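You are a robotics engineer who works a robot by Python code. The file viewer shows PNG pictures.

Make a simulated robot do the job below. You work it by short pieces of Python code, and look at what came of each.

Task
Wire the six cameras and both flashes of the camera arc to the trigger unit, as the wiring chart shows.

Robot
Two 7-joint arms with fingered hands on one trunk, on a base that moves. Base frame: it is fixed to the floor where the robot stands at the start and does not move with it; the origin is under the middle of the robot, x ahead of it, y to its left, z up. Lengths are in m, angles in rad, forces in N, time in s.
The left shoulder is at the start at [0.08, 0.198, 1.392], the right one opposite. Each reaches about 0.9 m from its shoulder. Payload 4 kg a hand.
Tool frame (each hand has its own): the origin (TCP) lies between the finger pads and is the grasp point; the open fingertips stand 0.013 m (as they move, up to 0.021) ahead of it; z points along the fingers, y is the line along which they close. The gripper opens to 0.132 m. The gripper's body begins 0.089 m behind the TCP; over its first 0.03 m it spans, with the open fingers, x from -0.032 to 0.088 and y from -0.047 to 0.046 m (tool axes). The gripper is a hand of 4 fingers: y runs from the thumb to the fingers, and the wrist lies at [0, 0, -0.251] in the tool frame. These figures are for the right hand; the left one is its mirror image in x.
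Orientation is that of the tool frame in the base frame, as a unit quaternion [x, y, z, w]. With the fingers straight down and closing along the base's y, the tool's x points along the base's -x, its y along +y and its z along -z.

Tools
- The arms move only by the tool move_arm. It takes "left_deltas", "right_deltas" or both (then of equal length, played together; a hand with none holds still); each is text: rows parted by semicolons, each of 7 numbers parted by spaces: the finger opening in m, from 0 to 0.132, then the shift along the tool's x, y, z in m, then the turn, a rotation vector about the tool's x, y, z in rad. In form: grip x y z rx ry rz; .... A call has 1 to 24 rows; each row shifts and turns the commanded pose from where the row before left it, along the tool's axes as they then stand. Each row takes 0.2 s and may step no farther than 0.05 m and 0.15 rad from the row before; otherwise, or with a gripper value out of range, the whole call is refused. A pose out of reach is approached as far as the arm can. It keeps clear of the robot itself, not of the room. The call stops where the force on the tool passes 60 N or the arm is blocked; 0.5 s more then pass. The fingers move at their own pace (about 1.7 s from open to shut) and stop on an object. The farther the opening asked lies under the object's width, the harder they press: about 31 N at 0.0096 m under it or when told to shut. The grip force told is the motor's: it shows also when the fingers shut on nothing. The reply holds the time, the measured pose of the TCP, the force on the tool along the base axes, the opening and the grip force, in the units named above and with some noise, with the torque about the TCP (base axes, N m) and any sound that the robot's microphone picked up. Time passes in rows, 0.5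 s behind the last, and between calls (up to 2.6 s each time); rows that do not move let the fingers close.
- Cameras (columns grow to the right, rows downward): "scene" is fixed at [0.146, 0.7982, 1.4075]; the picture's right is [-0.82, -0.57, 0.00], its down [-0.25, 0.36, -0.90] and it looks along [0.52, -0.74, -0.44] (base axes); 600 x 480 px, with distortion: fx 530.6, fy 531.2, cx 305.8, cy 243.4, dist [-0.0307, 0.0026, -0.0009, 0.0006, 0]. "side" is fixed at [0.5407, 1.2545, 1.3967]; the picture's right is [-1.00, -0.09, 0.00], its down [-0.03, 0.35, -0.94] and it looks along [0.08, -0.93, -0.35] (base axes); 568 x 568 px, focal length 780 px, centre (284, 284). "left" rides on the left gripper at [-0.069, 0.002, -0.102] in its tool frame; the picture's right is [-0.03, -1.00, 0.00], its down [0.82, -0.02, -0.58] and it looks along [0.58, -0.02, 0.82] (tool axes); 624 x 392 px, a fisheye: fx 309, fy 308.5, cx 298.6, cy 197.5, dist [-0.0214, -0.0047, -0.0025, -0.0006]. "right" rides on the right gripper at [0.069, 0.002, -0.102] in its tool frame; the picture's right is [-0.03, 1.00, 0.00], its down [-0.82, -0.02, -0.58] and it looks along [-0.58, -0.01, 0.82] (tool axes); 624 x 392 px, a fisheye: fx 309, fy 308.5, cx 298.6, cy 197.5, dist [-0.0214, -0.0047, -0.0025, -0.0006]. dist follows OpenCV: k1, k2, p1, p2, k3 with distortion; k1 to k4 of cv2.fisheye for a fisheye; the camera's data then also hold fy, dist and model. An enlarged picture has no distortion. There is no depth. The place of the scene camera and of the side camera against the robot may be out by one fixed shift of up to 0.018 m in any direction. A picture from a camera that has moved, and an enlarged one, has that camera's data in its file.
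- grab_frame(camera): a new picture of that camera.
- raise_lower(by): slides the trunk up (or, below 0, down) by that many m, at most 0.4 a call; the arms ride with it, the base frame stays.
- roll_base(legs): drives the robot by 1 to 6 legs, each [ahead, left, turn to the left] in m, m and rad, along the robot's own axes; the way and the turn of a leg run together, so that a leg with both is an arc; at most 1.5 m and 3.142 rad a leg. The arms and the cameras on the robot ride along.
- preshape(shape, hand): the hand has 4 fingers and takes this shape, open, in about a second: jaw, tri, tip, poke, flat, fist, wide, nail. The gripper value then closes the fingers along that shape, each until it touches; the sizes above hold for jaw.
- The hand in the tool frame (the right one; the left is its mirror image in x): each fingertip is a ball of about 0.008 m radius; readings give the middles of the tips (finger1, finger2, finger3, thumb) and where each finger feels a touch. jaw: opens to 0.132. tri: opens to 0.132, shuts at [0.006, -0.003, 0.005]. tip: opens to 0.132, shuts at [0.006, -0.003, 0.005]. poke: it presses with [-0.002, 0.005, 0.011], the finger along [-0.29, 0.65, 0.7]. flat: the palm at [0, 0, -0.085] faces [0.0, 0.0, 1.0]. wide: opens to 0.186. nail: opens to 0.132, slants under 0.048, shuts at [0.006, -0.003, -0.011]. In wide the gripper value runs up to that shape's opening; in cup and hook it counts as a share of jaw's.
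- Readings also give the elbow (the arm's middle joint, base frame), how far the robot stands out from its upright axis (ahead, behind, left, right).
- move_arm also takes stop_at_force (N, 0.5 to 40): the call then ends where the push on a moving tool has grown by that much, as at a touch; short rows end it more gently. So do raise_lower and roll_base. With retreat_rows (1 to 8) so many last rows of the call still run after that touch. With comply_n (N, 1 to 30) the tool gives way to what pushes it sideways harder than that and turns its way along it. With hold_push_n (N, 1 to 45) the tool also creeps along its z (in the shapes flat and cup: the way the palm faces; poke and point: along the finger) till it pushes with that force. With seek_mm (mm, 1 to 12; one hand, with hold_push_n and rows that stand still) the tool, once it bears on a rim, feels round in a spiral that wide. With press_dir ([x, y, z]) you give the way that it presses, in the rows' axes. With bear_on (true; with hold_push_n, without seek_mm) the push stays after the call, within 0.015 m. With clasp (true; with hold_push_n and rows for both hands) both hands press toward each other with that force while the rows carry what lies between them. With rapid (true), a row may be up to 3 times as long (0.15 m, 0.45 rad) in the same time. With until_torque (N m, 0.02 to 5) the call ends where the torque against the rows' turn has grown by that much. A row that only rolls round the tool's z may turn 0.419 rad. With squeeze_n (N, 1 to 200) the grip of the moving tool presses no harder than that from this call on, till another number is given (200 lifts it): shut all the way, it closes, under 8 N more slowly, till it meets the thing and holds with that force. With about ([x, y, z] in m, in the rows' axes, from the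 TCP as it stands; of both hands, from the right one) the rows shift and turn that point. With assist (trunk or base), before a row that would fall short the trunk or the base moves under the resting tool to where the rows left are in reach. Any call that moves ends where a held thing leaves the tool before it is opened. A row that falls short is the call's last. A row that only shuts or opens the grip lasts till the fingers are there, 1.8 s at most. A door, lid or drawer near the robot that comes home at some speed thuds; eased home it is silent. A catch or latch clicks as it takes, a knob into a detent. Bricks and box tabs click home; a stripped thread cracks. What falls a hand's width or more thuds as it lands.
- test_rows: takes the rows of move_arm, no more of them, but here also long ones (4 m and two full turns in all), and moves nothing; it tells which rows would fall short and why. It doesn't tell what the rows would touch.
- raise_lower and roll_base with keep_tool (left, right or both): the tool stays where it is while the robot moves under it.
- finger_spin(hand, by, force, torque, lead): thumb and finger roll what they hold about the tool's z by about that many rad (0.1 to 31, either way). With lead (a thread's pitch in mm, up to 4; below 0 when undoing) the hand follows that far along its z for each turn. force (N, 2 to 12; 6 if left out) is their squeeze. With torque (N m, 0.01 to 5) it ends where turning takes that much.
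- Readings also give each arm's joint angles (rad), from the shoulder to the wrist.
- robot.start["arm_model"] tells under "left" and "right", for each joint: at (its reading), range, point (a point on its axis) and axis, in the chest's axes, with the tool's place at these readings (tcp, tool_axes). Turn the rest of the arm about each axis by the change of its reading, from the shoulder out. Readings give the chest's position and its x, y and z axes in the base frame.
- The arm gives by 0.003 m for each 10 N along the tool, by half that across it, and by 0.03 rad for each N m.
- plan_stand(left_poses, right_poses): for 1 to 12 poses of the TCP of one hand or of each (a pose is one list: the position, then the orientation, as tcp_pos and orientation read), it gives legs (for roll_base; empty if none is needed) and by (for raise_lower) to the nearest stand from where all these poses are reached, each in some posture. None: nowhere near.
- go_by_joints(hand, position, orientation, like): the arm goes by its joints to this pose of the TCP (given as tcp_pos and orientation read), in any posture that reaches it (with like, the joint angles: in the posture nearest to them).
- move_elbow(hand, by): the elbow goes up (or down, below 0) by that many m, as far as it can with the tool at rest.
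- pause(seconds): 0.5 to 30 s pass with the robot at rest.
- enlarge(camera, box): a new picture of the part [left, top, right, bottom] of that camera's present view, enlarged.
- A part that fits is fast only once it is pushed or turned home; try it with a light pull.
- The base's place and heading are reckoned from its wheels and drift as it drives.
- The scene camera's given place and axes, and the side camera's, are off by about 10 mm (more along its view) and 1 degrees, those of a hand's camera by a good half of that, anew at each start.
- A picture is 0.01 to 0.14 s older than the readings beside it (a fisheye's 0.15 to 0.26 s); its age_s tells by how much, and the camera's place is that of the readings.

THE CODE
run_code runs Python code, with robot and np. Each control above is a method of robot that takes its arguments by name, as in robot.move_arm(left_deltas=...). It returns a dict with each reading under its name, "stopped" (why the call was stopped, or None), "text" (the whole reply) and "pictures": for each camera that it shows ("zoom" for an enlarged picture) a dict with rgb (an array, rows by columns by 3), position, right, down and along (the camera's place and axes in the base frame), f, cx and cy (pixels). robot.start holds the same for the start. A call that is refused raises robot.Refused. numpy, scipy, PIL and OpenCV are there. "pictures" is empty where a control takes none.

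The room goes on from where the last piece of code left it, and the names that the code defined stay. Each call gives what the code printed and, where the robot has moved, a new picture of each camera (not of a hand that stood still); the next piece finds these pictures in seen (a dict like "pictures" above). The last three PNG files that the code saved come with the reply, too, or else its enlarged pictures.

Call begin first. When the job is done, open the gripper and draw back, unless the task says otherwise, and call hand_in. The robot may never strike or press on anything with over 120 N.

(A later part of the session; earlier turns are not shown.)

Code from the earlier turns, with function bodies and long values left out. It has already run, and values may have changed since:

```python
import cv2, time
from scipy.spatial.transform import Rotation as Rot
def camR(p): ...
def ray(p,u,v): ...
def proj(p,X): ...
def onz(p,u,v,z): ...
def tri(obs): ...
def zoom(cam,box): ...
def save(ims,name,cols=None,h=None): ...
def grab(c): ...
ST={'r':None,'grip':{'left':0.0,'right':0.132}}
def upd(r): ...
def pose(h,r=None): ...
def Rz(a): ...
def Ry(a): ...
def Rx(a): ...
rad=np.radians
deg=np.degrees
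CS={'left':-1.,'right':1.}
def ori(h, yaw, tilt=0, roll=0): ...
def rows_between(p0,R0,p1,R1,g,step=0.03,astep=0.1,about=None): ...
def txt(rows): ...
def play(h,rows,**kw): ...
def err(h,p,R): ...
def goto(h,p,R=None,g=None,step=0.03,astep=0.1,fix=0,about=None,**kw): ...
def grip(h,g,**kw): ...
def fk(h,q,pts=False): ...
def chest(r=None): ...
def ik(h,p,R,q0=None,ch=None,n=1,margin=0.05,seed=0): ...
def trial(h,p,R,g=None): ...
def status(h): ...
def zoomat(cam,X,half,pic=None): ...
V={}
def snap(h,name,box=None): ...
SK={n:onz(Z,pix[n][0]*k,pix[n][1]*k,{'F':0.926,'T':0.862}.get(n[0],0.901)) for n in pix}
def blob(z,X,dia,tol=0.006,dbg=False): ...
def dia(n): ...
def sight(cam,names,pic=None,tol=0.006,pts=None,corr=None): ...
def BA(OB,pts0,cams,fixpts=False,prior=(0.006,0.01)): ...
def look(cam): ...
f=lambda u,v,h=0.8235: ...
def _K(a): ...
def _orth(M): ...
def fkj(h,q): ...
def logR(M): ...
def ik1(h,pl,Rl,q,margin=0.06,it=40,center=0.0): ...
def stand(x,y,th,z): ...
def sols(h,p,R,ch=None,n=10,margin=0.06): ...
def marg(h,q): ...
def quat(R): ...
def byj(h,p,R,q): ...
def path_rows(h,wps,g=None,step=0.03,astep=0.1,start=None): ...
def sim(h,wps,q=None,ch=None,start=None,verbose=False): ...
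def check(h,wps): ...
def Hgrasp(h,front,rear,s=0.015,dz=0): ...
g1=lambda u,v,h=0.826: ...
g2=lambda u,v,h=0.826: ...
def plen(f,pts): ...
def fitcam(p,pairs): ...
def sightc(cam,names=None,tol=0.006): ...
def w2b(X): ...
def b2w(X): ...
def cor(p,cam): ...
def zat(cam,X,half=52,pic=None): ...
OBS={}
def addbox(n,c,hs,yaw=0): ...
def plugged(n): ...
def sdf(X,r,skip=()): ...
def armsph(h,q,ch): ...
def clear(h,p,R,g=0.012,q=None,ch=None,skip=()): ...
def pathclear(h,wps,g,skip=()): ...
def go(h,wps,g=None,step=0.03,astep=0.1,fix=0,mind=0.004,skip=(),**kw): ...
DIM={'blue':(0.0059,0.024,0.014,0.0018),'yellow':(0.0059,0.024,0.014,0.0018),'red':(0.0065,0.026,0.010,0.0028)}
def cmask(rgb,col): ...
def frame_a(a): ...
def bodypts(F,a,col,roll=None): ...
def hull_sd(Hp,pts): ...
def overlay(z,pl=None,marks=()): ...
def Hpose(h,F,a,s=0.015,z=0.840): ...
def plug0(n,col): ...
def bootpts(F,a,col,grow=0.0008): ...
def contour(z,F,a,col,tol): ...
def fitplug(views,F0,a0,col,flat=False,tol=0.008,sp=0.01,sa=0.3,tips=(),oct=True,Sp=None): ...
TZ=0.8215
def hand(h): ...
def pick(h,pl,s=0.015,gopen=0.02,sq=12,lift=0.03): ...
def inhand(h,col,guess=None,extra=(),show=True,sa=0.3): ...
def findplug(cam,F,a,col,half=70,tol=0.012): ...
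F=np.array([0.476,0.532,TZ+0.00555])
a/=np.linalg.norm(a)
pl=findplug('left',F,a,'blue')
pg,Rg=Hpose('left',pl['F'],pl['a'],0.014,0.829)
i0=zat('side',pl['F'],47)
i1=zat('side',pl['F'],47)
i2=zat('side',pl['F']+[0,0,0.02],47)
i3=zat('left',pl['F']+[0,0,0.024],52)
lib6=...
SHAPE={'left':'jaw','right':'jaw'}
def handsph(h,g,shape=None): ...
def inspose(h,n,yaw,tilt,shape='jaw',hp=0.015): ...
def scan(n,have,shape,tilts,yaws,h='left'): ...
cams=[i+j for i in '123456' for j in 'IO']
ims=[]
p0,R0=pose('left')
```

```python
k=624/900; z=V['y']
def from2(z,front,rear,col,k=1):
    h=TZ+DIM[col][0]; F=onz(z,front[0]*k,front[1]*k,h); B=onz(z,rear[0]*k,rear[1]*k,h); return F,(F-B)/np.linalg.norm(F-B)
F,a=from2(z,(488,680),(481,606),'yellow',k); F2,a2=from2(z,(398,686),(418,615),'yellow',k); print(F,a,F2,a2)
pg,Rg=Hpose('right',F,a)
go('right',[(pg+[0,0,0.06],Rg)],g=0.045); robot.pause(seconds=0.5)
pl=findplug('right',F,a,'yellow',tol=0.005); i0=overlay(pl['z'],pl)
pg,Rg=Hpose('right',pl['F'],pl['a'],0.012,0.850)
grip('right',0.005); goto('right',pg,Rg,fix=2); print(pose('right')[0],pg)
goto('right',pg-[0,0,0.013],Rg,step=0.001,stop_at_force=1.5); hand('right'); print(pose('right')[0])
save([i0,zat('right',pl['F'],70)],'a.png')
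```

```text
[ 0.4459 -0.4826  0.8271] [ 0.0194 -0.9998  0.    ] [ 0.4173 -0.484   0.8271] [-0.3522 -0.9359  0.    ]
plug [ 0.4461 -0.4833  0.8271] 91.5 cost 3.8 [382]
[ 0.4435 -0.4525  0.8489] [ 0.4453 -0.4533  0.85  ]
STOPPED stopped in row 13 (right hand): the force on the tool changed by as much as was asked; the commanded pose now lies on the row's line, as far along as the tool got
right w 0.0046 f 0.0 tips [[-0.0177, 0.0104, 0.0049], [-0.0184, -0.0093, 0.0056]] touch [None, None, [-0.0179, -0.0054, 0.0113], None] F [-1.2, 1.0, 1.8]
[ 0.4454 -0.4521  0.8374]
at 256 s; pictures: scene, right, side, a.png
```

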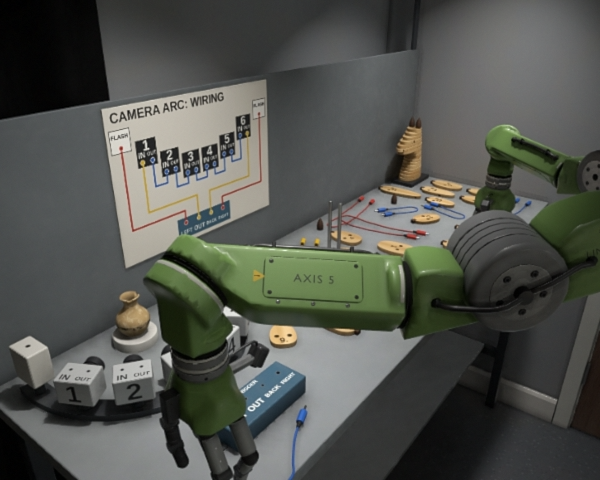

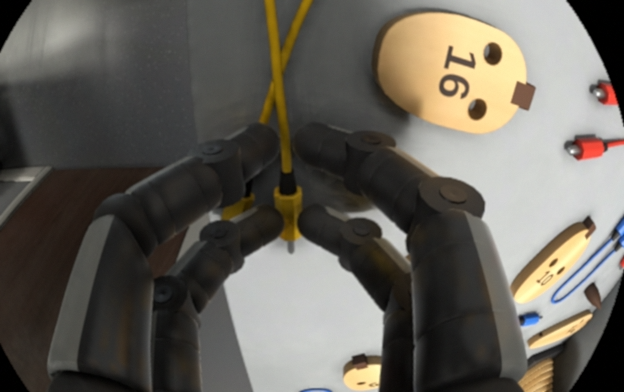

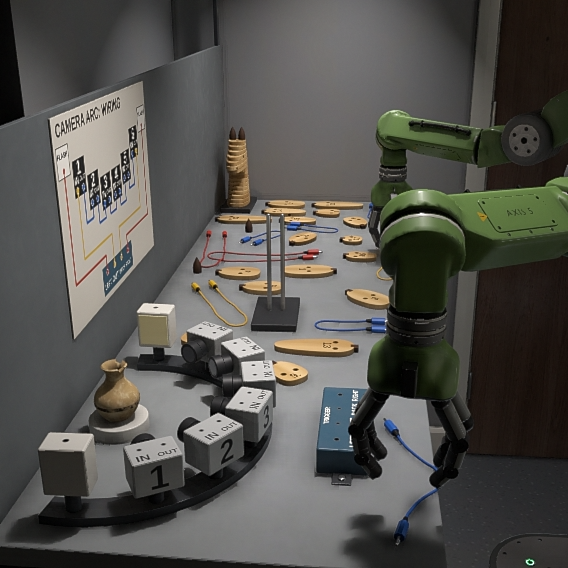

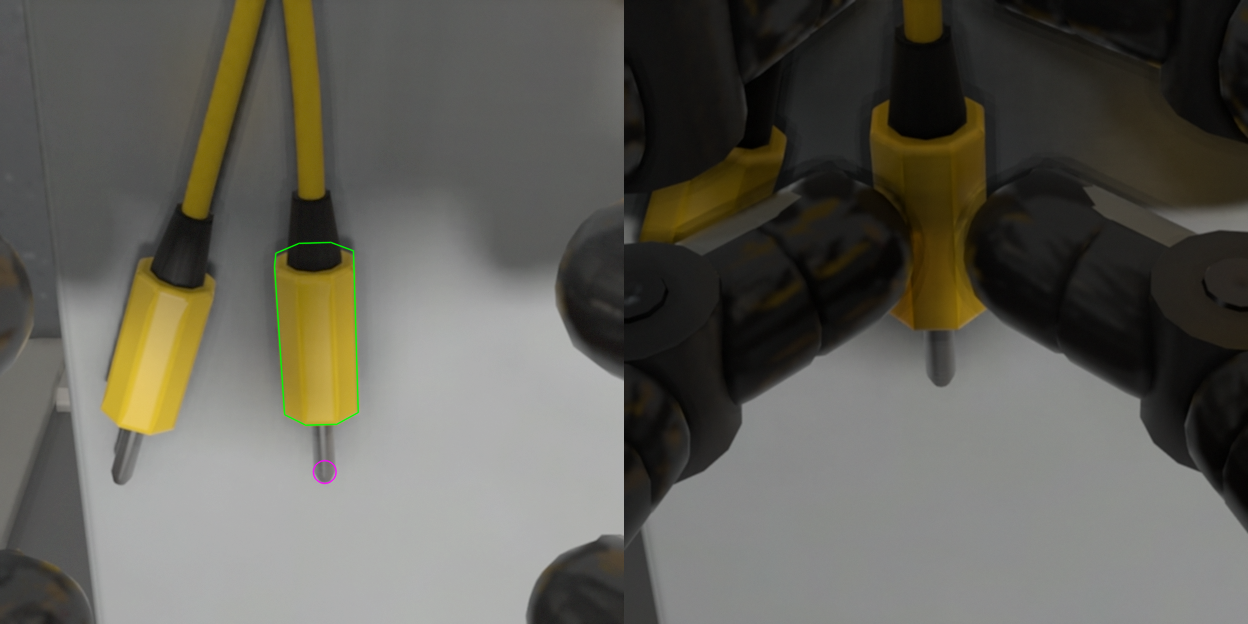

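```python
p0,R0=pose('right')
goto('right',p0+[0.043,-0.004,0.0],R0,step=0.004); hand('right')
grip('right',0.016); go('right',[(pose('right')[0]+[0,0,0.07],R0)],g=0.016,mind=-0.005); grip('right',0.06); robot.pause(seconds=0.5)
pl=findplug('right',pl['F']+[0.043,-0.004,0],pl['a'],'yellow',half=110); 
def footprint(z,h,p,R,g,shape):
    S=handsph(h,g,shape); X=S[:,:3]@R.T+p; m=(X[:,2]-S[:,3])<TZ+0.014; im=overlay(z)
    for x,r in zip(X[m],S[m,3]):
        x=np.array([x[0],x[1],TZ+0.008]); s=z['f']/((x-z['position'])@z['along'])
        cv2.circle(im,tuple(proj(z,x).astype(int).tolist()),int(r*s),(255,0,0),1,cv2.LINE_AA)
    return im
pg,Rg=Hpose('right',pl['F'],pl['a'],0.014,0.8175)
save([footprint(pl['z'],'right',pg,Rg,0.02,'nail')],'a.png')
```

```text
right w 0.0052 f 0.0 tips [[-0.0177, 0.0104, 0.0049], [-0.0184, -0.0093, 0.0056]] touch [None, [-0.0196, 0.0054, 0.0093], [-0.0187, -0.0064, 0.0098], None] F [-1.0, 0.3, 1.4]
plug [ 0.4905 -0.4894  0.8271] 97.7 cost 4.7 [213]
at 262 s; pictures: scene, right, side, a.png
```

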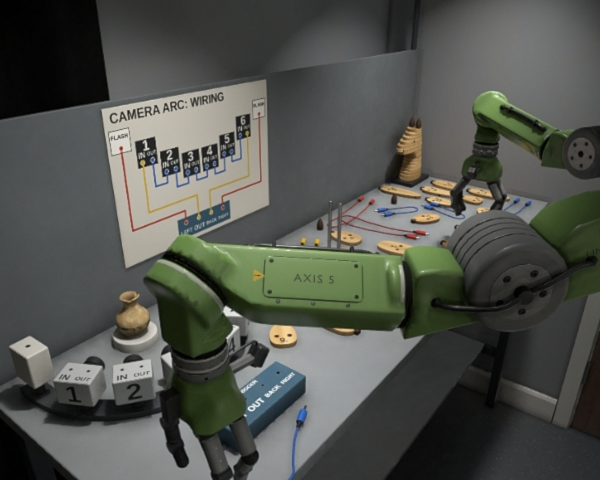

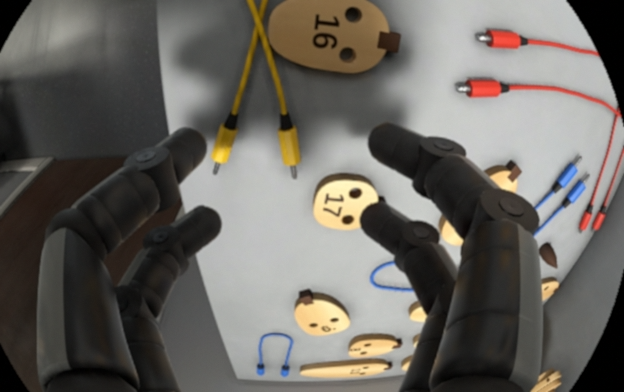

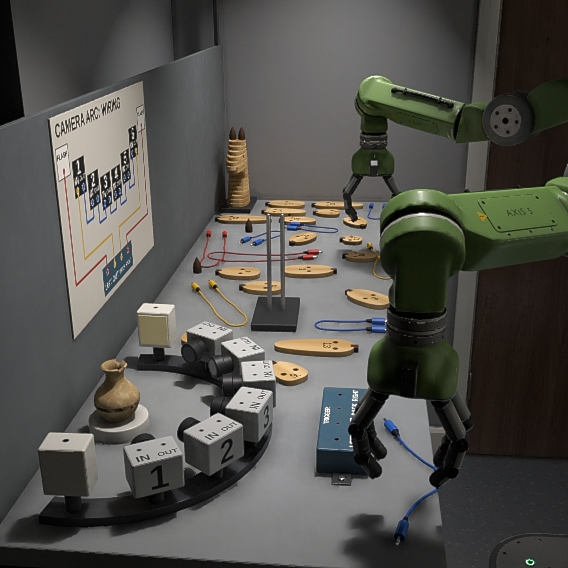

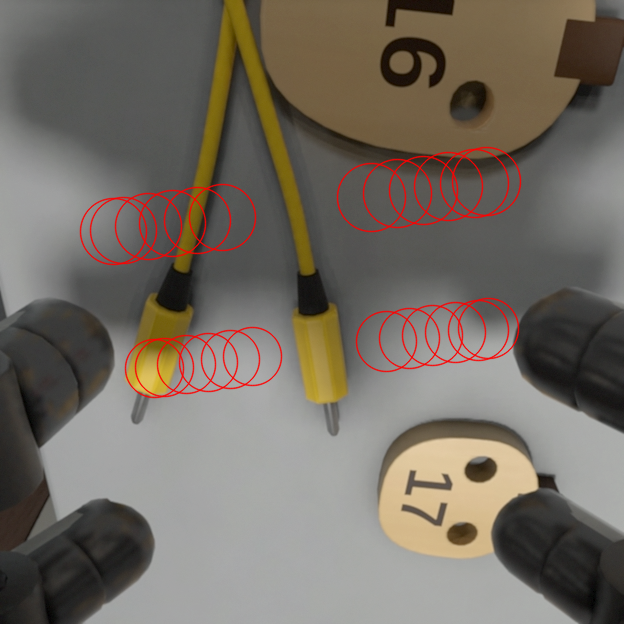

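```python
def nudge(h,pl,d,dyaw=0,s=0.012,tilt=15,g=0.005,up=0.07):
    a=pl['a']; yaw=deg(np.arctan2(-a[1],-a[0])); R=ori(h,yaw,tilt); pin=np.array([-CS[h]*0.018,0,0.005])
    c=pl['F']-a*s; c[2]=TZ+0.011+(DIM[pl['col']][0]-0.00555)*1.5; pg=c-R@pin
    go(h,[(pg+[0,0,0.035],R),(pg+[0,0,0.011],R)],g=g,fix=2,mind=-0.003); grip(h,g)
    goto(h,pg-[0,0,0.003],R,step=0.001,stop_at_force=1.5); hand(h)
    p0,R0=pose(h); c0=p0+R0@pin; R1=Rz(rad(dyaw))@R0; c1=c0+[d[0],d[1],0]
    goto(h,c1-R1@pin,R1,step=0.004,astep=0.04,about=pin); hand(h)
    grip(h,g+0.009); goto(h,pose(h)[0]+[0,0,0.02],R1,step=0.01); 
    F=c1+Rz(rad(dyaw))@a*s; F[2]=TZ+DIM[pl['col']][0]; a=Rz(rad(dyaw))@a
    pg,Rg=Hpose(h,F,a); go(h,[(pg+[0,0,up],Rg)],g=0.06,mind=-0.005); robot.pause(seconds=0.5)
    return F,a
plin=pl
F2,a2=from2(pl['z'],(147,392),(169,305),'yellow'); pl2=findplug('right',F2,a2,'yellow',tol=0.005)
F2,a2=nudge('right',pl2,[-0.018,0.0])
pl=findplug('right',plin['F'],plin['a'],'yellow',half=120)
pg,Rg=Hpose('right',pl['F'],pl['a'],0.013,0.8175)
save([footprint(pl['z'],'right',pg,Rg,0.02,'nail')],'a.png')
```

```text
plug [ 0.442  -0.4868  0.8271] 67.8 cost 4.3 [336]
STOPPED stopped in row 12 (right hand): the force on the tool changed by as much as was asked; the commanded pose now lies on the row's line, as far along as the tool got
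off target right [0.005  0.0057]
right w 0.0043 f 0.0 tips [[-0.0183, 0.0117, 0.005], [-0.018, -0.0109, 0.0054]] touch [None, None, [-0.0205, -0.0061, 0.0101], None] F [0.2, 0.2, 0.2]
right w 0.004 f 0.1 tips [[-0.0183, 0.0117, 0.005], [-0.0182, -0.0116, 0.0061]] touch [None, [-0.0194, 0.0067, 0.0096], [-0.0202, -0.0062, 0.0098], None] F [0.0, -0.5, 1.3]
plug [ 0.4893 -0.4805  0.8271] 103.3 cost 20.3 [148]
at 273 s; pictures: scene, right, side, a.png
```

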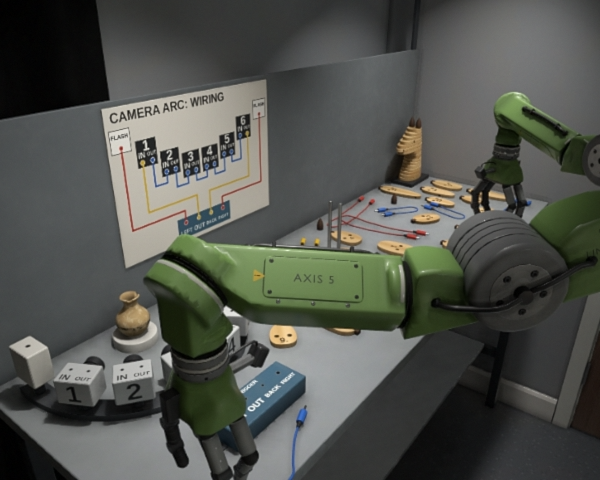

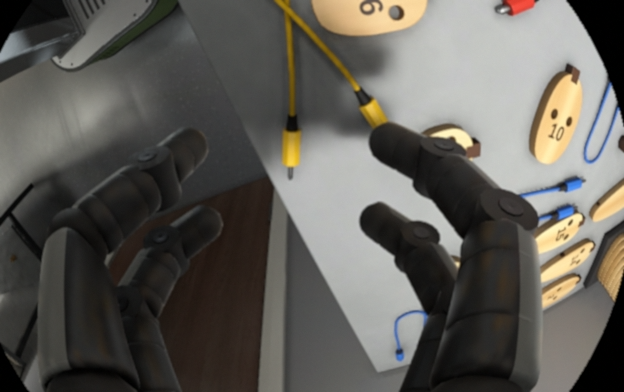

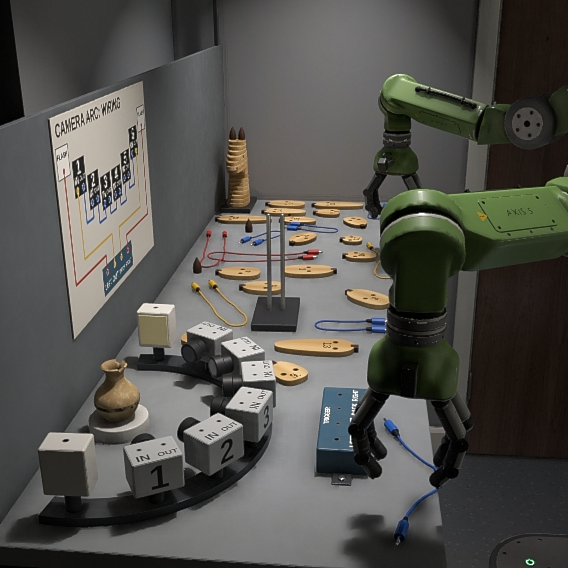

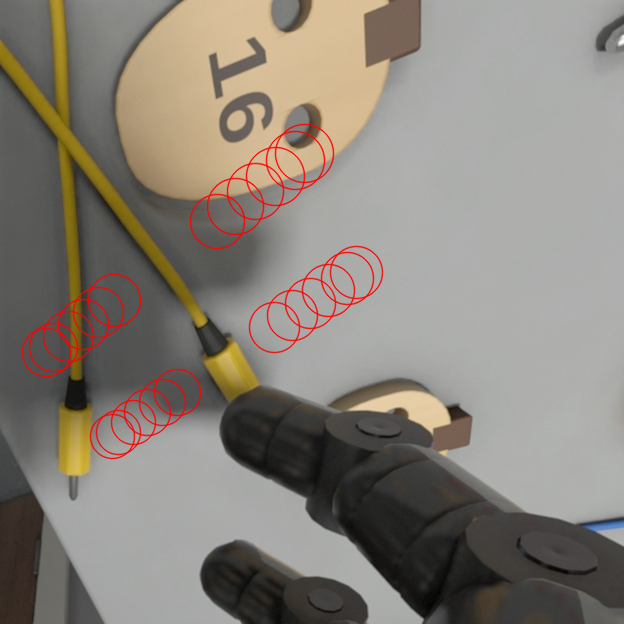

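```python
pg,Rg=Hpose('right',plin['F'],plin['a']); go('right',[(pg+[0,0,0.07],Rg)]); robot.pause(seconds=0.5)
pl=findplug('right',plin['F'],plin['a'],'yellow',half=120)
def Npose(h,pl,s=0.014,dyaw=0,z=0.8175):
    c=pl['F']-pl['a']*s; a=Rz(rad(dyaw))@pl['a']; return Hpose(h,c,a,0,z)
pg,Rg=Npose('right',pl,0.013,-4)
save([footprint(pl['z'],'right',pg,Rg,0.02,'nail')],'a.png')
```

```text
plug [ 0.4914 -0.487   0.8271] 102.7 cost 6.2 [190]
at 275 s; pictures: scene, right, side, a.png
```

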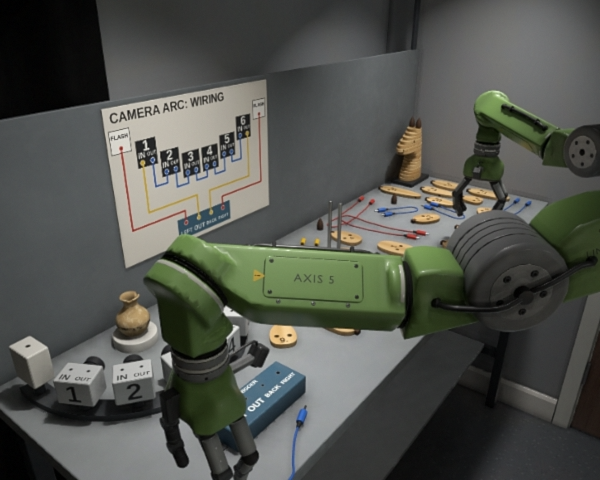

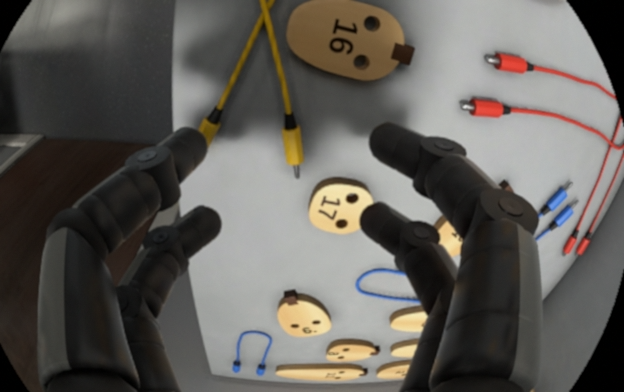

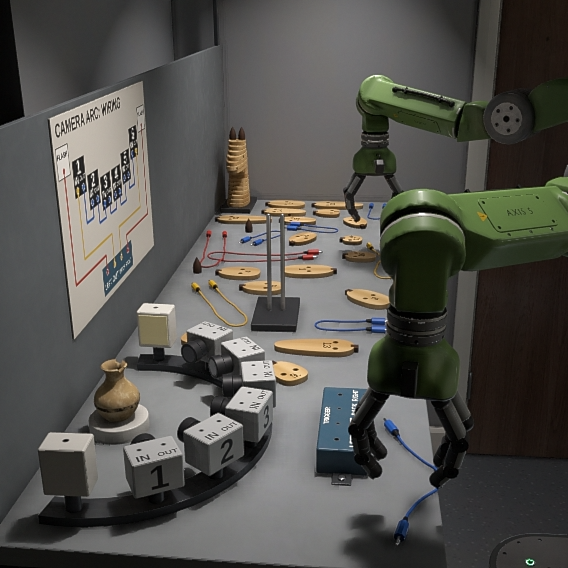

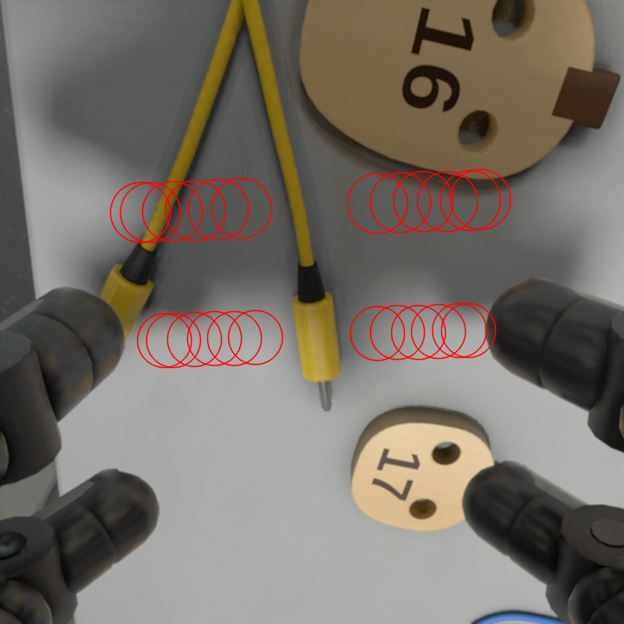

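```python
NPIN=lambda h:np.array([-CS[h]*0.018,0,-0.011])
def shape(h,s,g):
    if SHAPE[h]!=s: upd(robot.preshape(shape=s,hand=h)); SHAPE[h]=s
    grip(h,g)
def npick(h,pl,s=0.014,dyaw=0,tilt=0,g=0.021,sq=20,dy=0):
    shape(h,'nail',g); a=pl['a']; yaw=deg(np.arctan2(-a[1],-a[0]))+dyaw; R=ori(h,yaw,tilt)
    c=pl['F']-a*s+R[:,1]*dy; c[2]=TZ+0.007; pg=c-R@NPIN(h)
    go(h,[(pg+[0,0,0.03],R),(pg+[0,0,0.007],R)],step=0.012,fix=2,mind=-0.002); print('at',pose(h)[0],'want',pg)
    dn=(R.T@[0,0,-1.]).tolist()
    play(h,[[g,0,0,0,0,0,0]]*13,hold_push_n=3.5,press_dir=dn); print('down',pose(h)[0],ST['r'][h+'_wrist_force'],ST['r'].get(h+'_touch'))
    assert pose(h)[0][2]<pg[2]+0.0025
    play(h,[[0.0,0,0,0,0,0,0]]*8,hold_push_n=3.5,press_dir=dn,squeeze_n=5); hand(h)
    play(h,[[0.0,*(-0.006*np.array(dn)),0,0,0]]*4); hand(h)
    play(h,[[0.0,0,0,0,0,0,0]]*3,squeeze_n=sq); hand(h)
def held(h,R=None):
    t=np.array(ST['r'][h+'_fingertips']); return (t[1,1]-t[2,1])>0.017
npick('right',pl,0.013,-7,6)
robot.pause(seconds=0.5); p0,R0=pose('right')
save([zat('right',p0+R0@[-0.025,0,-0.01],60)],'a.png')
```

```text
at [ 0.4865 -0.4584  0.8249] want [ 0.4867 -0.4553  0.8194]
down [ 0.4876 -0.4586  0.8184] [-1.1, 0.3, 4.0] [None, [-0.023, 0.0133, -0.0025], [-0.0235, -0.0125, -0.0033], None]
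right w 0.0007 f 4.8 tips [[-0.0181, 0.0114, -0.0119], [-0.0178, -0.012, -0.0121]] touch [None, [-0.0197, 0.0076, -0.01], [-0.0188, -0.0082, -0.0087], None] F [-0.38, -0.04, 3.2]
right w 0.0006 f 5.1 tips [[-0.0181, 0.0123, -0.0111], [-0.0182, -0.0124, -0.0107]] touch [None, [-0.0186, 0.0065, -0.0111], [-0.0178, -0.0057, -0.0109], None] F [0.1, -0.5, 0.1]
right w 0.0 f 20.4 tips [[-0.0187, 0.0112, -0.0116], [-0.018, -0.0108, -0.0119]] touch [None, [-0.0194, 0.0056, -0.0114], [-0.018, -0.0054, -0.0118], None] F [-0.22, -0.16, -0.08]
at 290 s; pictures: scene, right, side, a.png
```

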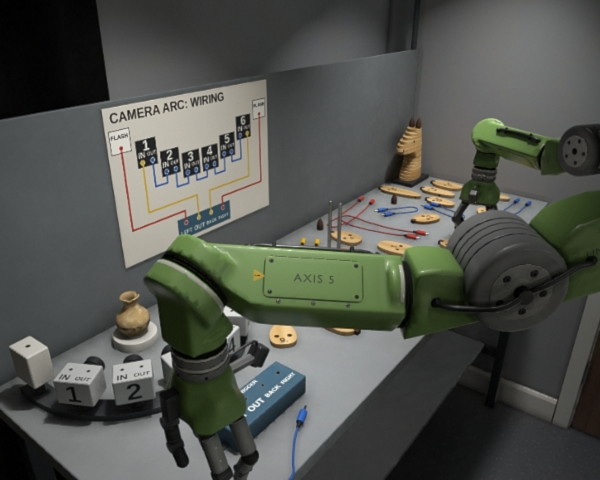

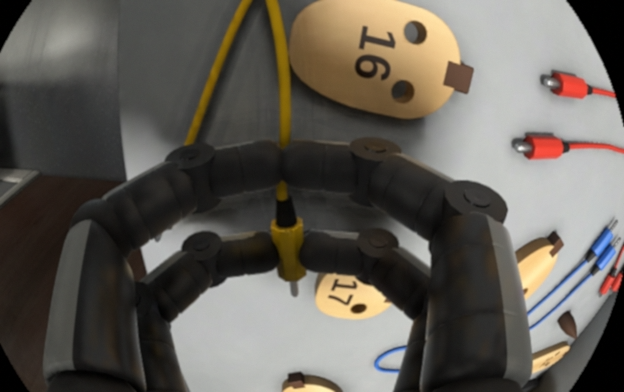

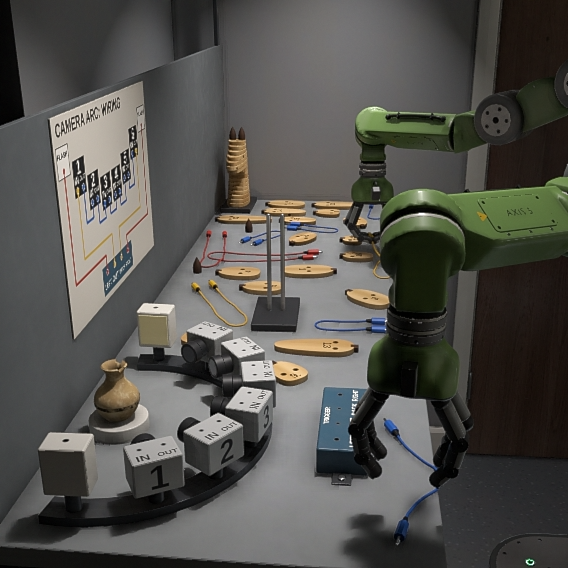

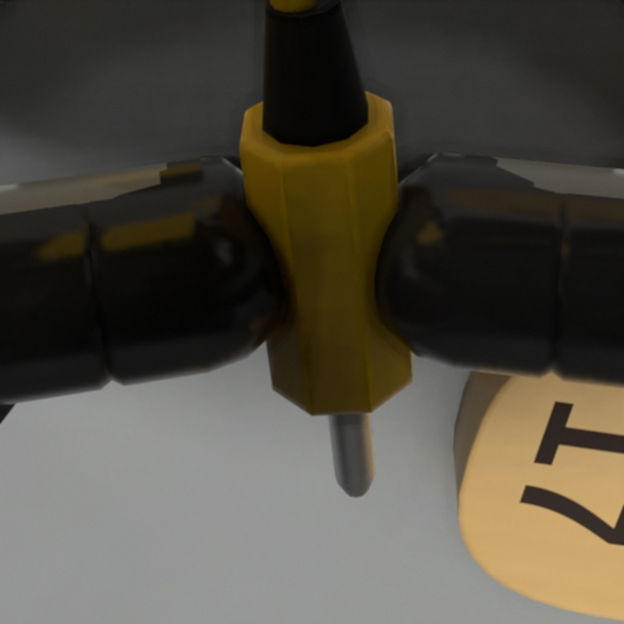

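```python
for wp in [([0.485,-0.42,0.95],ori('right',95,6)),([0.48,-0.42,1.06],ori('right',80,15)),([0.49,-0.44,1.16],ori('right',60,30)),([0.50,-0.46,1.25],ori('right',45,45)),([0.50,-0.47,1.33],ori('right',35,55))]:
    go('right',[wp],step=0.01,astep=0.06); hand('right')
    if not held('right'): print('LOST'); break
upd(robot.pause(seconds=2)); status('right'); p0,R0=pose('right')
save([zat('side',[0.5,-0.42,1.08],170),zat('right',p0+R0@[-0.025,0,-0.01],60)],'a.png')
```

```text
right w 0.0 f 19.9 tips [[-0.0187, 0.0112, -0.0116], [-0.018, -0.0108, -0.0119]] touch [None, [-0.0192, 0.0056, -0.012], [-0.0177, -0.0063, -0.0125], None] F [0.1, 0.8, 0.1]
right w 0.0 f 20.1 tips [[-0.0187, 0.0112, -0.0116], [-0.018, -0.0108, -0.0119]] touch [None, [-0.019, 0.0053, -0.0117], [-0.0186, -0.0057, -0.0116], None] F [0.5, 0.5, -0.4]
right w 0.0 f 20.6 tips [[-0.0187, 0.0112, -0.0116], [-0.018, -0.0108, -0.0119]] touch [None, [-0.019, 0.0053, -0.0125], [-0.0179, -0.0061, -0.0122], None] F [-0.9, -0.1, 0.6]
right w 0.0 f 20.5 tips [[-0.0187, 0.0112, -0.0116], [-0.018, -0.0108, -0.0119]] touch [None, [-0.0186, 0.0062, -0.0119], [-0.0174, -0.0061, -0.0128], None] F [-0.2, 0.1, 0.6]
right w 0.0 f 20.2 tips [[-0.0187, 0.0112, -0.0116], [-0.018, -0.0108, -0.0119]] touch [None, [-0.0189, 0.0058, -0.0117], [-0.0181, -0.0054, -0.0118], None] F [-0.2, 0.2, -1.0]
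right p [0.4987, -0.4691, 1.3297] q [1.004, 0.34, 1.573, 0.344, 2.152, -2.59, 1.632] F [0.5, -0.1, -0.2] w 0.0 20.3 elbow [0.1918, -0.3673, 1.3089] chest [0.0022, -0.0011, 1.3757]
at 305 s; pictures: scene, right, side, a.png
```

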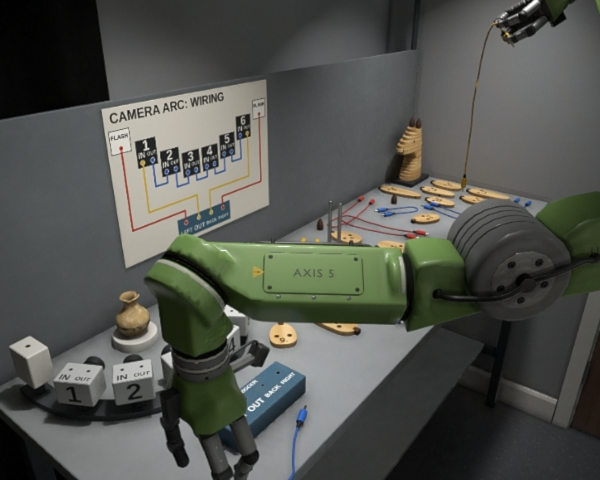

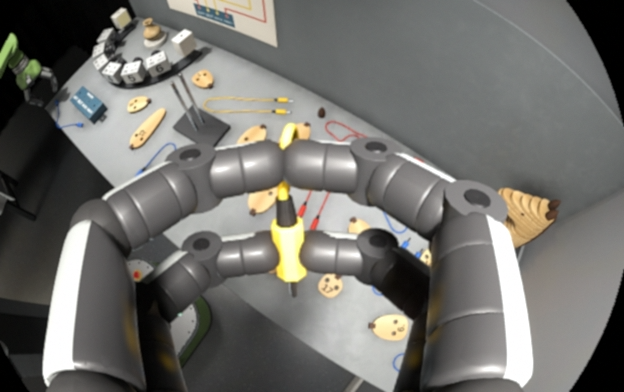

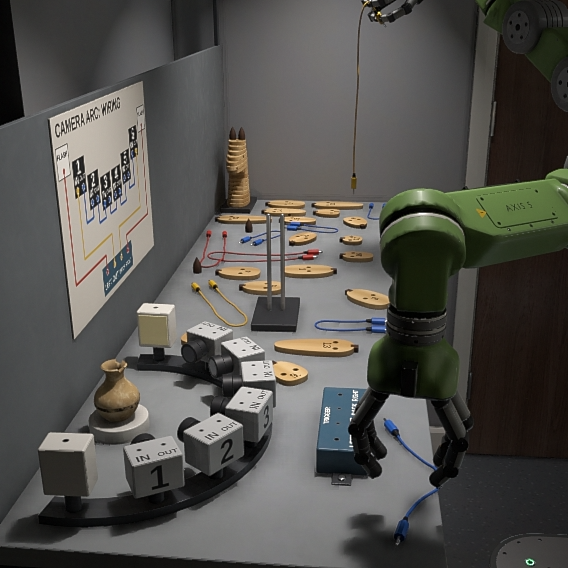

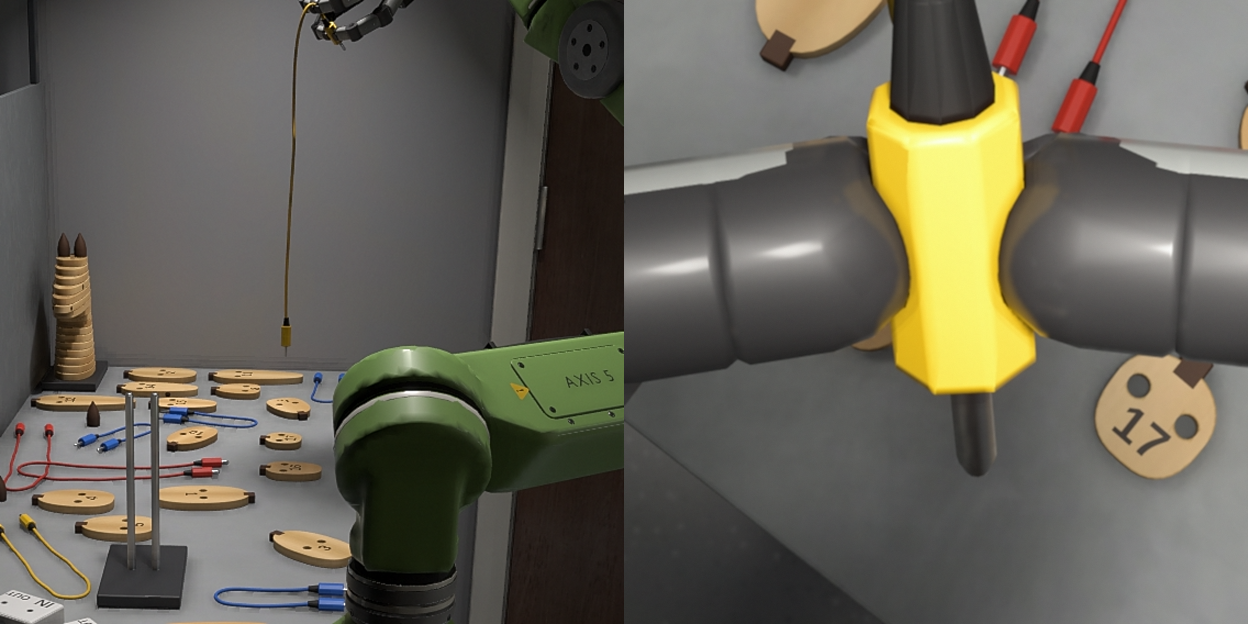

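```python
wps=[([0.49,0.47,1.02],ori('left',-70,20)),([0.50,0.36,1.05],ori('left',-45,50)),([0.50,0.20,1.06],ori('left',-35,70))]
print(sim('left',wps,verbose=True)[:2])
go('left',wps,g=0.05); status('left')
wps=[([0.52,-0.3,1.38],ori('right',45,58)),([0.53,-0.1,1.38],ori('right',55,58)),([0.545,0.09,1.38],ori('right',60,58))]
print(sim('right',wps,verbose=True)[:2])
go('right',wps,step=0.012,astep=0.05); upd(robot.pause(seconds=4)); hand('right'); status('right')
```

```text
0.0 [ 0.75  0.26  1.21  0.31  1.27 -2.43  0.62]
   0.0 [ 0.81 -0.33  1.37  0.81  1.67 -2.2   0.98]
   0.0 [ 0.54 -0.73  0.96  1.62  1.56 -1.55  0.88]
(np.float64(0.0), np.float64(0.15))
STOPPED stopped in row 17 (left hand): the arm was blocked (arm near the robot's body); the commanded pose is now the measured one
Traceback (most recent call last):
  File "code43", line 4, in <module>
    go('left',wps,g=0.05); status('left')
    ~~^^^^^^^^^^^^^^^^^^^
RuntimeError: stopped in row 17 (left hand): the arm was blocked (arm near the robot's body); the commanded pose is now the measured one
at 310 s; pictures: scene, left, side
```

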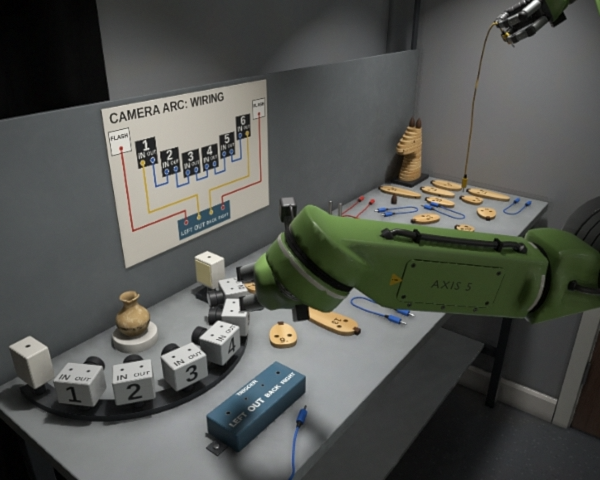

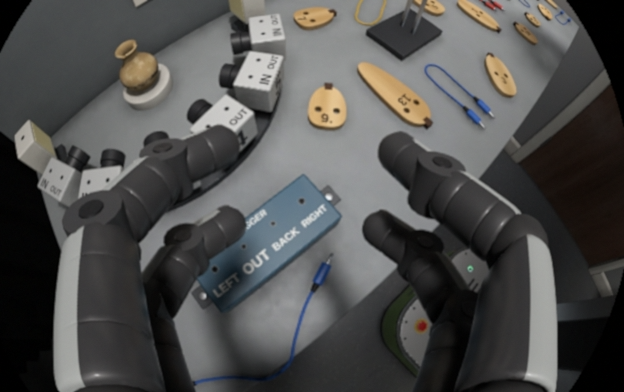

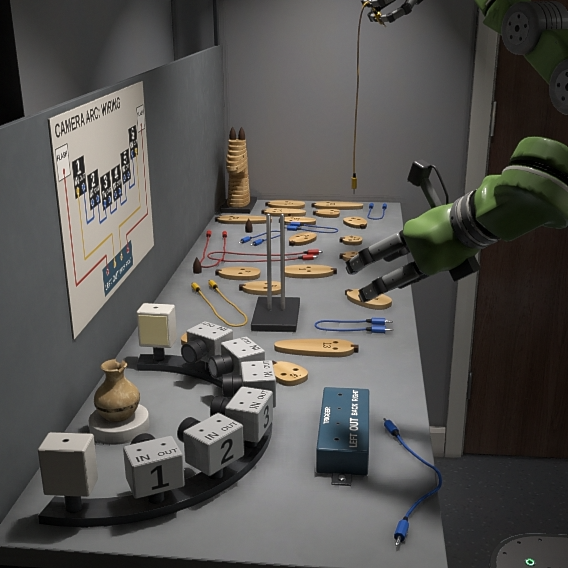

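```python
status('left')
go('left',[([0.56,0.30,1.06],ori('left',-35,68)),([0.575,0.26,1.06],ori('left',-35,70))],g=0.05); status('left')
wps=[([0.52,-0.3,1.39],ori('right',45,58)),([0.53,-0.1,1.40],ori('right',55,58)),([0.55,0.07,1.41],ori('right',55,60)),([0.60,0.16,1.41],ori('right',55,60))]
print(sim('right',wps,verbose=True)[:2])
go('right',wps,step=0.012,astep=0.05); upd(robot.pause(seconds=4)); hand('right'); status('right')
```

```text
left p [0.4997, 0.3236, 1.0505] q [0.778, -0.604, 1.672, 0.675, 1.604, -1.997, 0.829] F [0.1, 0.4, 0.1] w 0.0503 0.0 elbow [0.1284, 0.2478, 1.1833] chest [0.0026, -0.0002, 1.3689]
left p [0.574, 0.2618, 1.0593] q [0.59, -0.639, 1.529, 0.775, 1.604, -1.496, 0.658] F [-0.5, 0.3, -0.4] w 0.0503 0.0 elbow [0.1261, 0.2264, 1.1546] chest [0.003, -0.0015, 1.3672]
   0.0 [ 0.72  0.23  1.62  0.73  2.32 -2.67  2.06]
   0.0 [ 0.23  0.16  1.58  1.01  2.03 -2.54  2.2 ]
   0.0 [-0.25  0.3   1.39  1.07  1.43 -2.26  2.14]
   0.0 [-0.43  0.57  1.17  0.88  1.12 -2.    1.97]
(np.float64(0.0), np.float64(0.1))
right w 0.0 f 20.1 tips [[-0.0182, 0.0105, -0.0127], [-0.018, -0.0108, -0.0119]] touch [None, [-0.0192, 0.0059, -0.0119], [-0.018, -0.0062, -0.0119], None] F [-0.11, -0.25, -0.1]
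right p [0.5998, 0.1613, 1.4079] q [-0.429, 0.546, 1.18, 0.894, 1.115, -2.0, 1.977] F [0.0, -0.6, 0.1] w 0.0 20.1 elbow [0.3055, -0.0948, 1.2887] chest [0.0036, 0.0016, 1.3709]
at 330 s; pictures: scene, right, left, side
```

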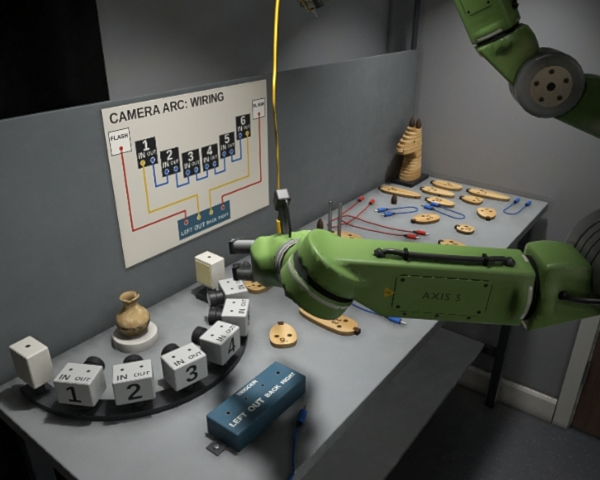

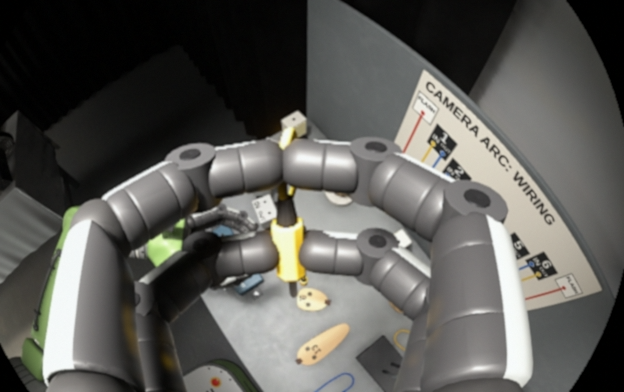

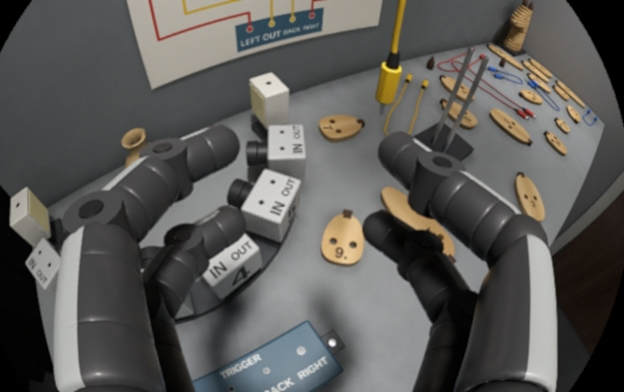

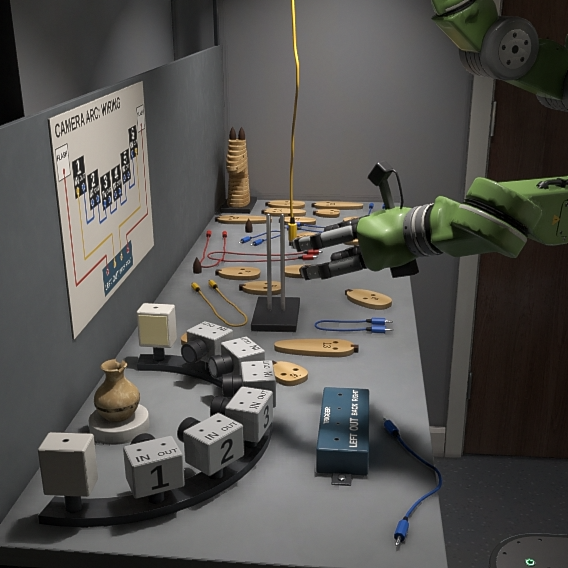

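```python
lib7=r'''
def fingerhulls(z,h):
    r=ST['r']; p,R=pose(h); out=[]; tips=np.array(r[h+'_fingertips'])
    for t in tips:
        sy=np.sign(t[1]); d=np.array([0,sy*0.99,-0.13]) if SHAPE[h]=='nail' else np.array([0,sy*0.76,-0.65])
        pts=[]
        for f in(0,0.024):
            X=p+R@(t+d*f); s=z['f']/((X-z['position'])@z['along']); uv=proj(z,X); an=np.arange(12)*np.pi/6
            pts.append(uv+0.0092*s*np.stack([np.cos(an),np.sin(an)],1))
        out.append(np.vstack(pts))
    return out
_contour0=contour
def contour(z,F,a,col,tol):
    c,s=_contour0(z,F,a,col,tol)
    for Hh in z.get('excl',[]):
        if len(c): c=c[hull_sd(Hh,c)>0]
    return c,s
def blobs(pic,col,kk=7):
    m=cmask(pic['rgb'],col); m=cv2.morphologyEx(m,cv2.MORPH_CLOSE,np.ones((3,3),np.uint8)); m=cv2.morphologyEx(m,cv2.MORPH_OPEN,cv2.getStructuringElement(cv2.MORPH_ELLIPSE,(kk,kk)))
    n,lab,st,cen=cv2.connectedComponentsWithStats(m); return sorted([(int(st[i,4]),cen[i].round(1)) for i in range(1,n)],key=lambda b:-b[0])
def desc(pl):
    a=pl['a']; return f"F {pl['F'].round(4)} tilt {deg(np.arccos(-a[2])):.1f} a {a.round(3)} roll {deg(pl['roll'] or 0)%45:.0f} cost {pl['cost']:.1f} {pl['n']}"
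def flatyaw(pl,yaw):
    a,u,v=frame_a(pl['a']); best=None
    for k in range(8):
        an=pl['roll']+k*np.pi/4; n=np.cos(an)*u+np.sin(an)*v; y=deg(np.arctan2(n[1],n[0])); d=(y-yaw+180)%360-180
        if best is None or abs(d)<abs(best): best=d
    return yaw+best
def align(a,b):
    v=np.cross(a,b); s=np.linalg.norm(v); return np.eye(3) if s<1e-9 else Rot.from_rotvec(v/s*np.arctan2(s,a@b)).as_matrix()
DOWN=np.array([0,0,-1.])
'''
exec(lib7)
pic=look('left'); bs=blobs(pic,'yellow',9); print(bs)
Xc=tri([(pic,*bs[0][1]),(look('side'),293,231)]); print(Xc)
for i in range(2):
    vs=[zat('left',Xc[0],52),zat('side',Xc[0],47)]
    p1=fitplug(vs[:1],Xc[0]+DOWN*0.012,DOWN,'yellow',sp=0.03); p2=fitplug(vs,Xc[0]+DOWN*0.012,DOWN,'yellow'); print(desc(p1)); print(desc(p2))
    robot.pause(seconds=0.7)
save([overlay(v,p1) for v in vs],'a.png')
```

```text
[(657, array([387.7,  83.3]))]
(array([0.6169, 0.1781, 1.0595]), [0.0009, 0.0009])
F [0.6165 0.1774 1.0472] tilt 5.7 a [ 0.05  -0.087 -0.995] roll 4 cost 1.6 [229]
F [0.6179 0.1755 1.045 ] tilt 1.4 a [-0.02   0.013 -1.   ] roll 45 cost 30.7 [229, 234]
F [0.6171 0.1792 1.0473] tilt 5.9 a [ 0.056 -0.086 -0.995] roll 4 cost 1.3 [230]
F [0.6185 0.1772 1.045 ] tilt 2.1 a [-0.024  0.026 -0.999] roll 44 cost 34.2 [252, 232]
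at 331 s; pictures: scene, side, a.png
```

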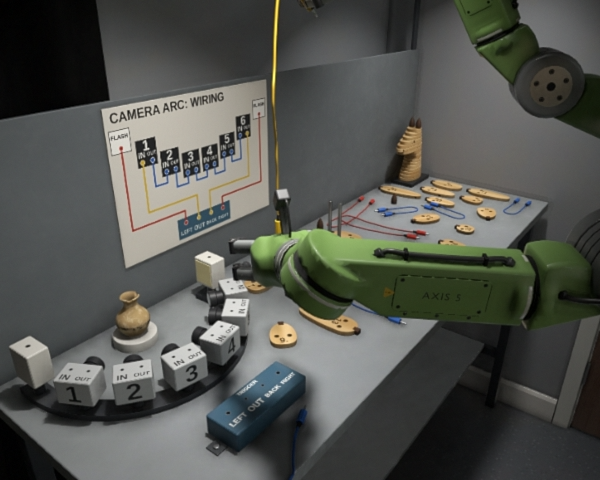

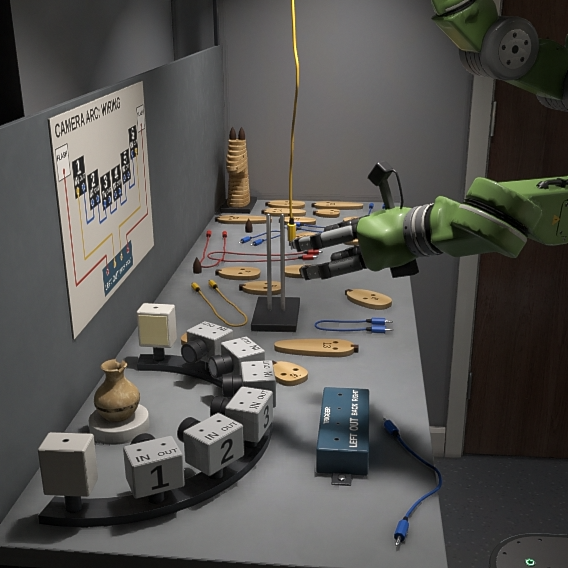

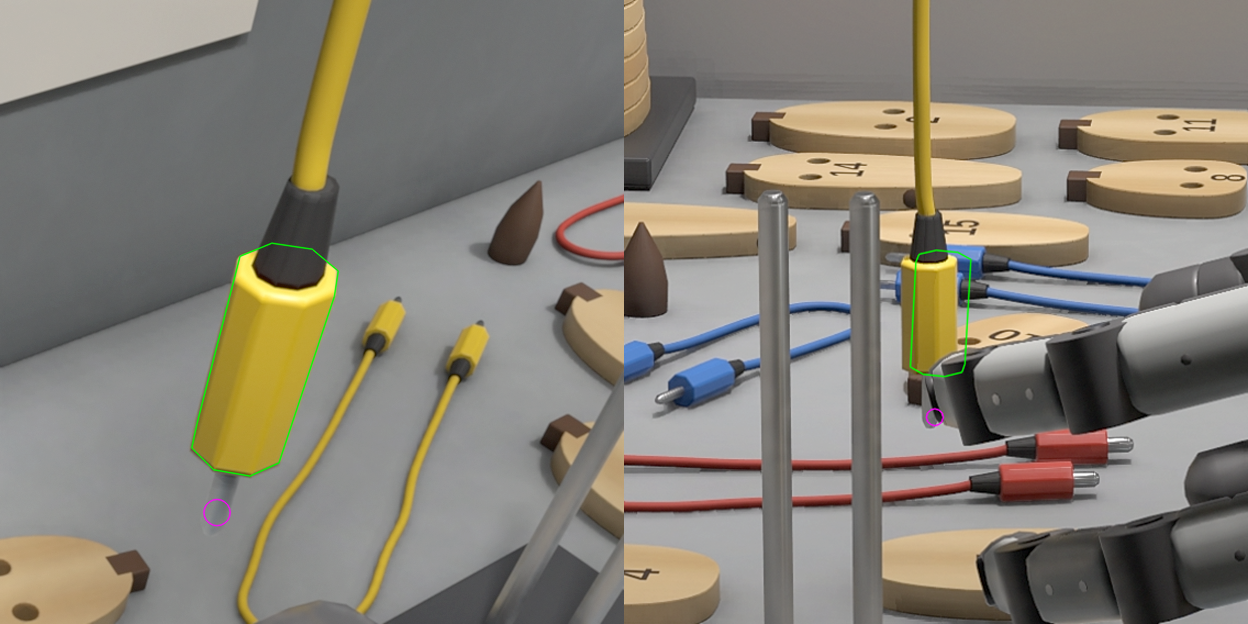

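```python
T=tri([(vs[0],214,524),(vs[1],309,420)]); print(T)
for r_,L_ in [(0.00555,0.024),(0.00555,0.023),(0.00555,0.022),(0.0057,0.023),(0.0057,0.024),(0.0058,0.024),(0.0058,0.023),(0.0057,0.022)]:
    DIM['yellow']=(r_,L_,0.0138,0.0018)
    p1=fitplug(vs[:1],Xc[0]+DOWN*0.012,DOWN,'yellow',sp=0.03); p2=fitplug(vs,Xc[0]+DOWN*0.012,DOWN,'yellow'); p3=fitplug(vs[1:],p2['F'],DOWN,'yellow',sp=0.001,sa=0.02); print(r_,L_,desc(p1),'|',desc(p2),'|',round(p3['cost'],1),(T[0]-p2['F']))
```

```text
(array([0.6146, 0.1789, 1.0296]), [0.0049, 0.0049])
0.00555 0.024 F [0.6171 0.1792 1.0473] tilt 5.9 a [ 0.056 -0.086 -0.995] roll 4 cost 1.3 [230] | F [0.6185 0.1772 1.045 ] tilt 2.1 a [-0.024  0.026 -0.999] roll 44 cost 34.2 [252, 232] | 14.8 [-0.0039  0.0016 -0.0154]
0.00555 0.023 F [0.6164 0.1801 1.048 ] tilt 4.4 a [ 0.04  -0.065 -0.997] roll 5 cost 1.5 [230] | F [0.6185 0.1774 1.0451] tilt 2.6 a [-0.028  0.035 -0.999] roll 43 cost 38.2 [230, 232] | 14.8 [-0.0039  0.0015 -0.0155]
0.00555 0.022 F [0.6153 0.1815 1.049 ] tilt 1.5 a [ 0.01  -0.025 -1.   ] roll 6 cost 2.3 [230] | F [0.6184 0.1775 1.0452] tilt 3.4 a [-0.033  0.049 -0.998] roll 44 cost 40.8 [230, 223] | 22.8 [-0.0038  0.0013 -0.0156]
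0.0057 0.023 F [0.6182 0.1777 1.0459] tilt 3.4 a [ 0.03  -0.051 -0.998] roll 6 cost 1.8 [230] | F [0.6184 0.1778 1.0454] tilt 3.2 a [-0.03   0.047 -0.998] roll 41 cost 44.5 [230, 233] | 15.8 [-0.0038  0.0011 -0.0158]
0.0057 0.024 F [0.6192 0.1763 1.0447] tilt 4.7 a [ 0.044 -0.07  -0.997] roll 4 cost 1.3 [230] | F [0.6185 0.1776 1.0452] tilt 2.8 a [-0.028  0.039 -0.999] roll 41 cost 44.6 [261, 232] | 16.2 [-0.0039  0.0012 -0.0156]
0.0058 0.024 F [0.6205 0.1745 1.0432] tilt 4.4 a [ 0.041 -0.065 -0.997] roll 5 cost 1.5 [230] | F [0.6184 0.1777 1.0454] tilt 2.5 a [-0.033  0.028 -0.999] roll 41 cost 51.0 [259, 232] | 19.8 [-0.0038  0.0012 -0.0157]
0.0058 0.023 F [0.6195 0.1758 1.0442] tilt 1.5 a [ 0.01  -0.024 -1.   ] roll 6 cost 2.3 [230] | F [0.6183 0.1781 1.0457] tilt 3.1 a [-0.033  0.043 -0.999] roll 41 cost 49.0 [230, 233] | 19.2 [-0.0037  0.0008 -0.016 ]
0.0057 0.022 F [0.6172 0.179  1.0467] tilt 1.6 a [-0.022  0.018 -1.   ] roll 6 cost 3.6 [230] | F [0.6181 0.1778 1.0456] tilt 2.9 a [-0.032  0.039 -0.999] roll 4 cost 49.0 [230, 227] | 21.7 [-0.0035  0.001  -0.016 ]
at 331 s; pictures: none, as the robot has not moved
```

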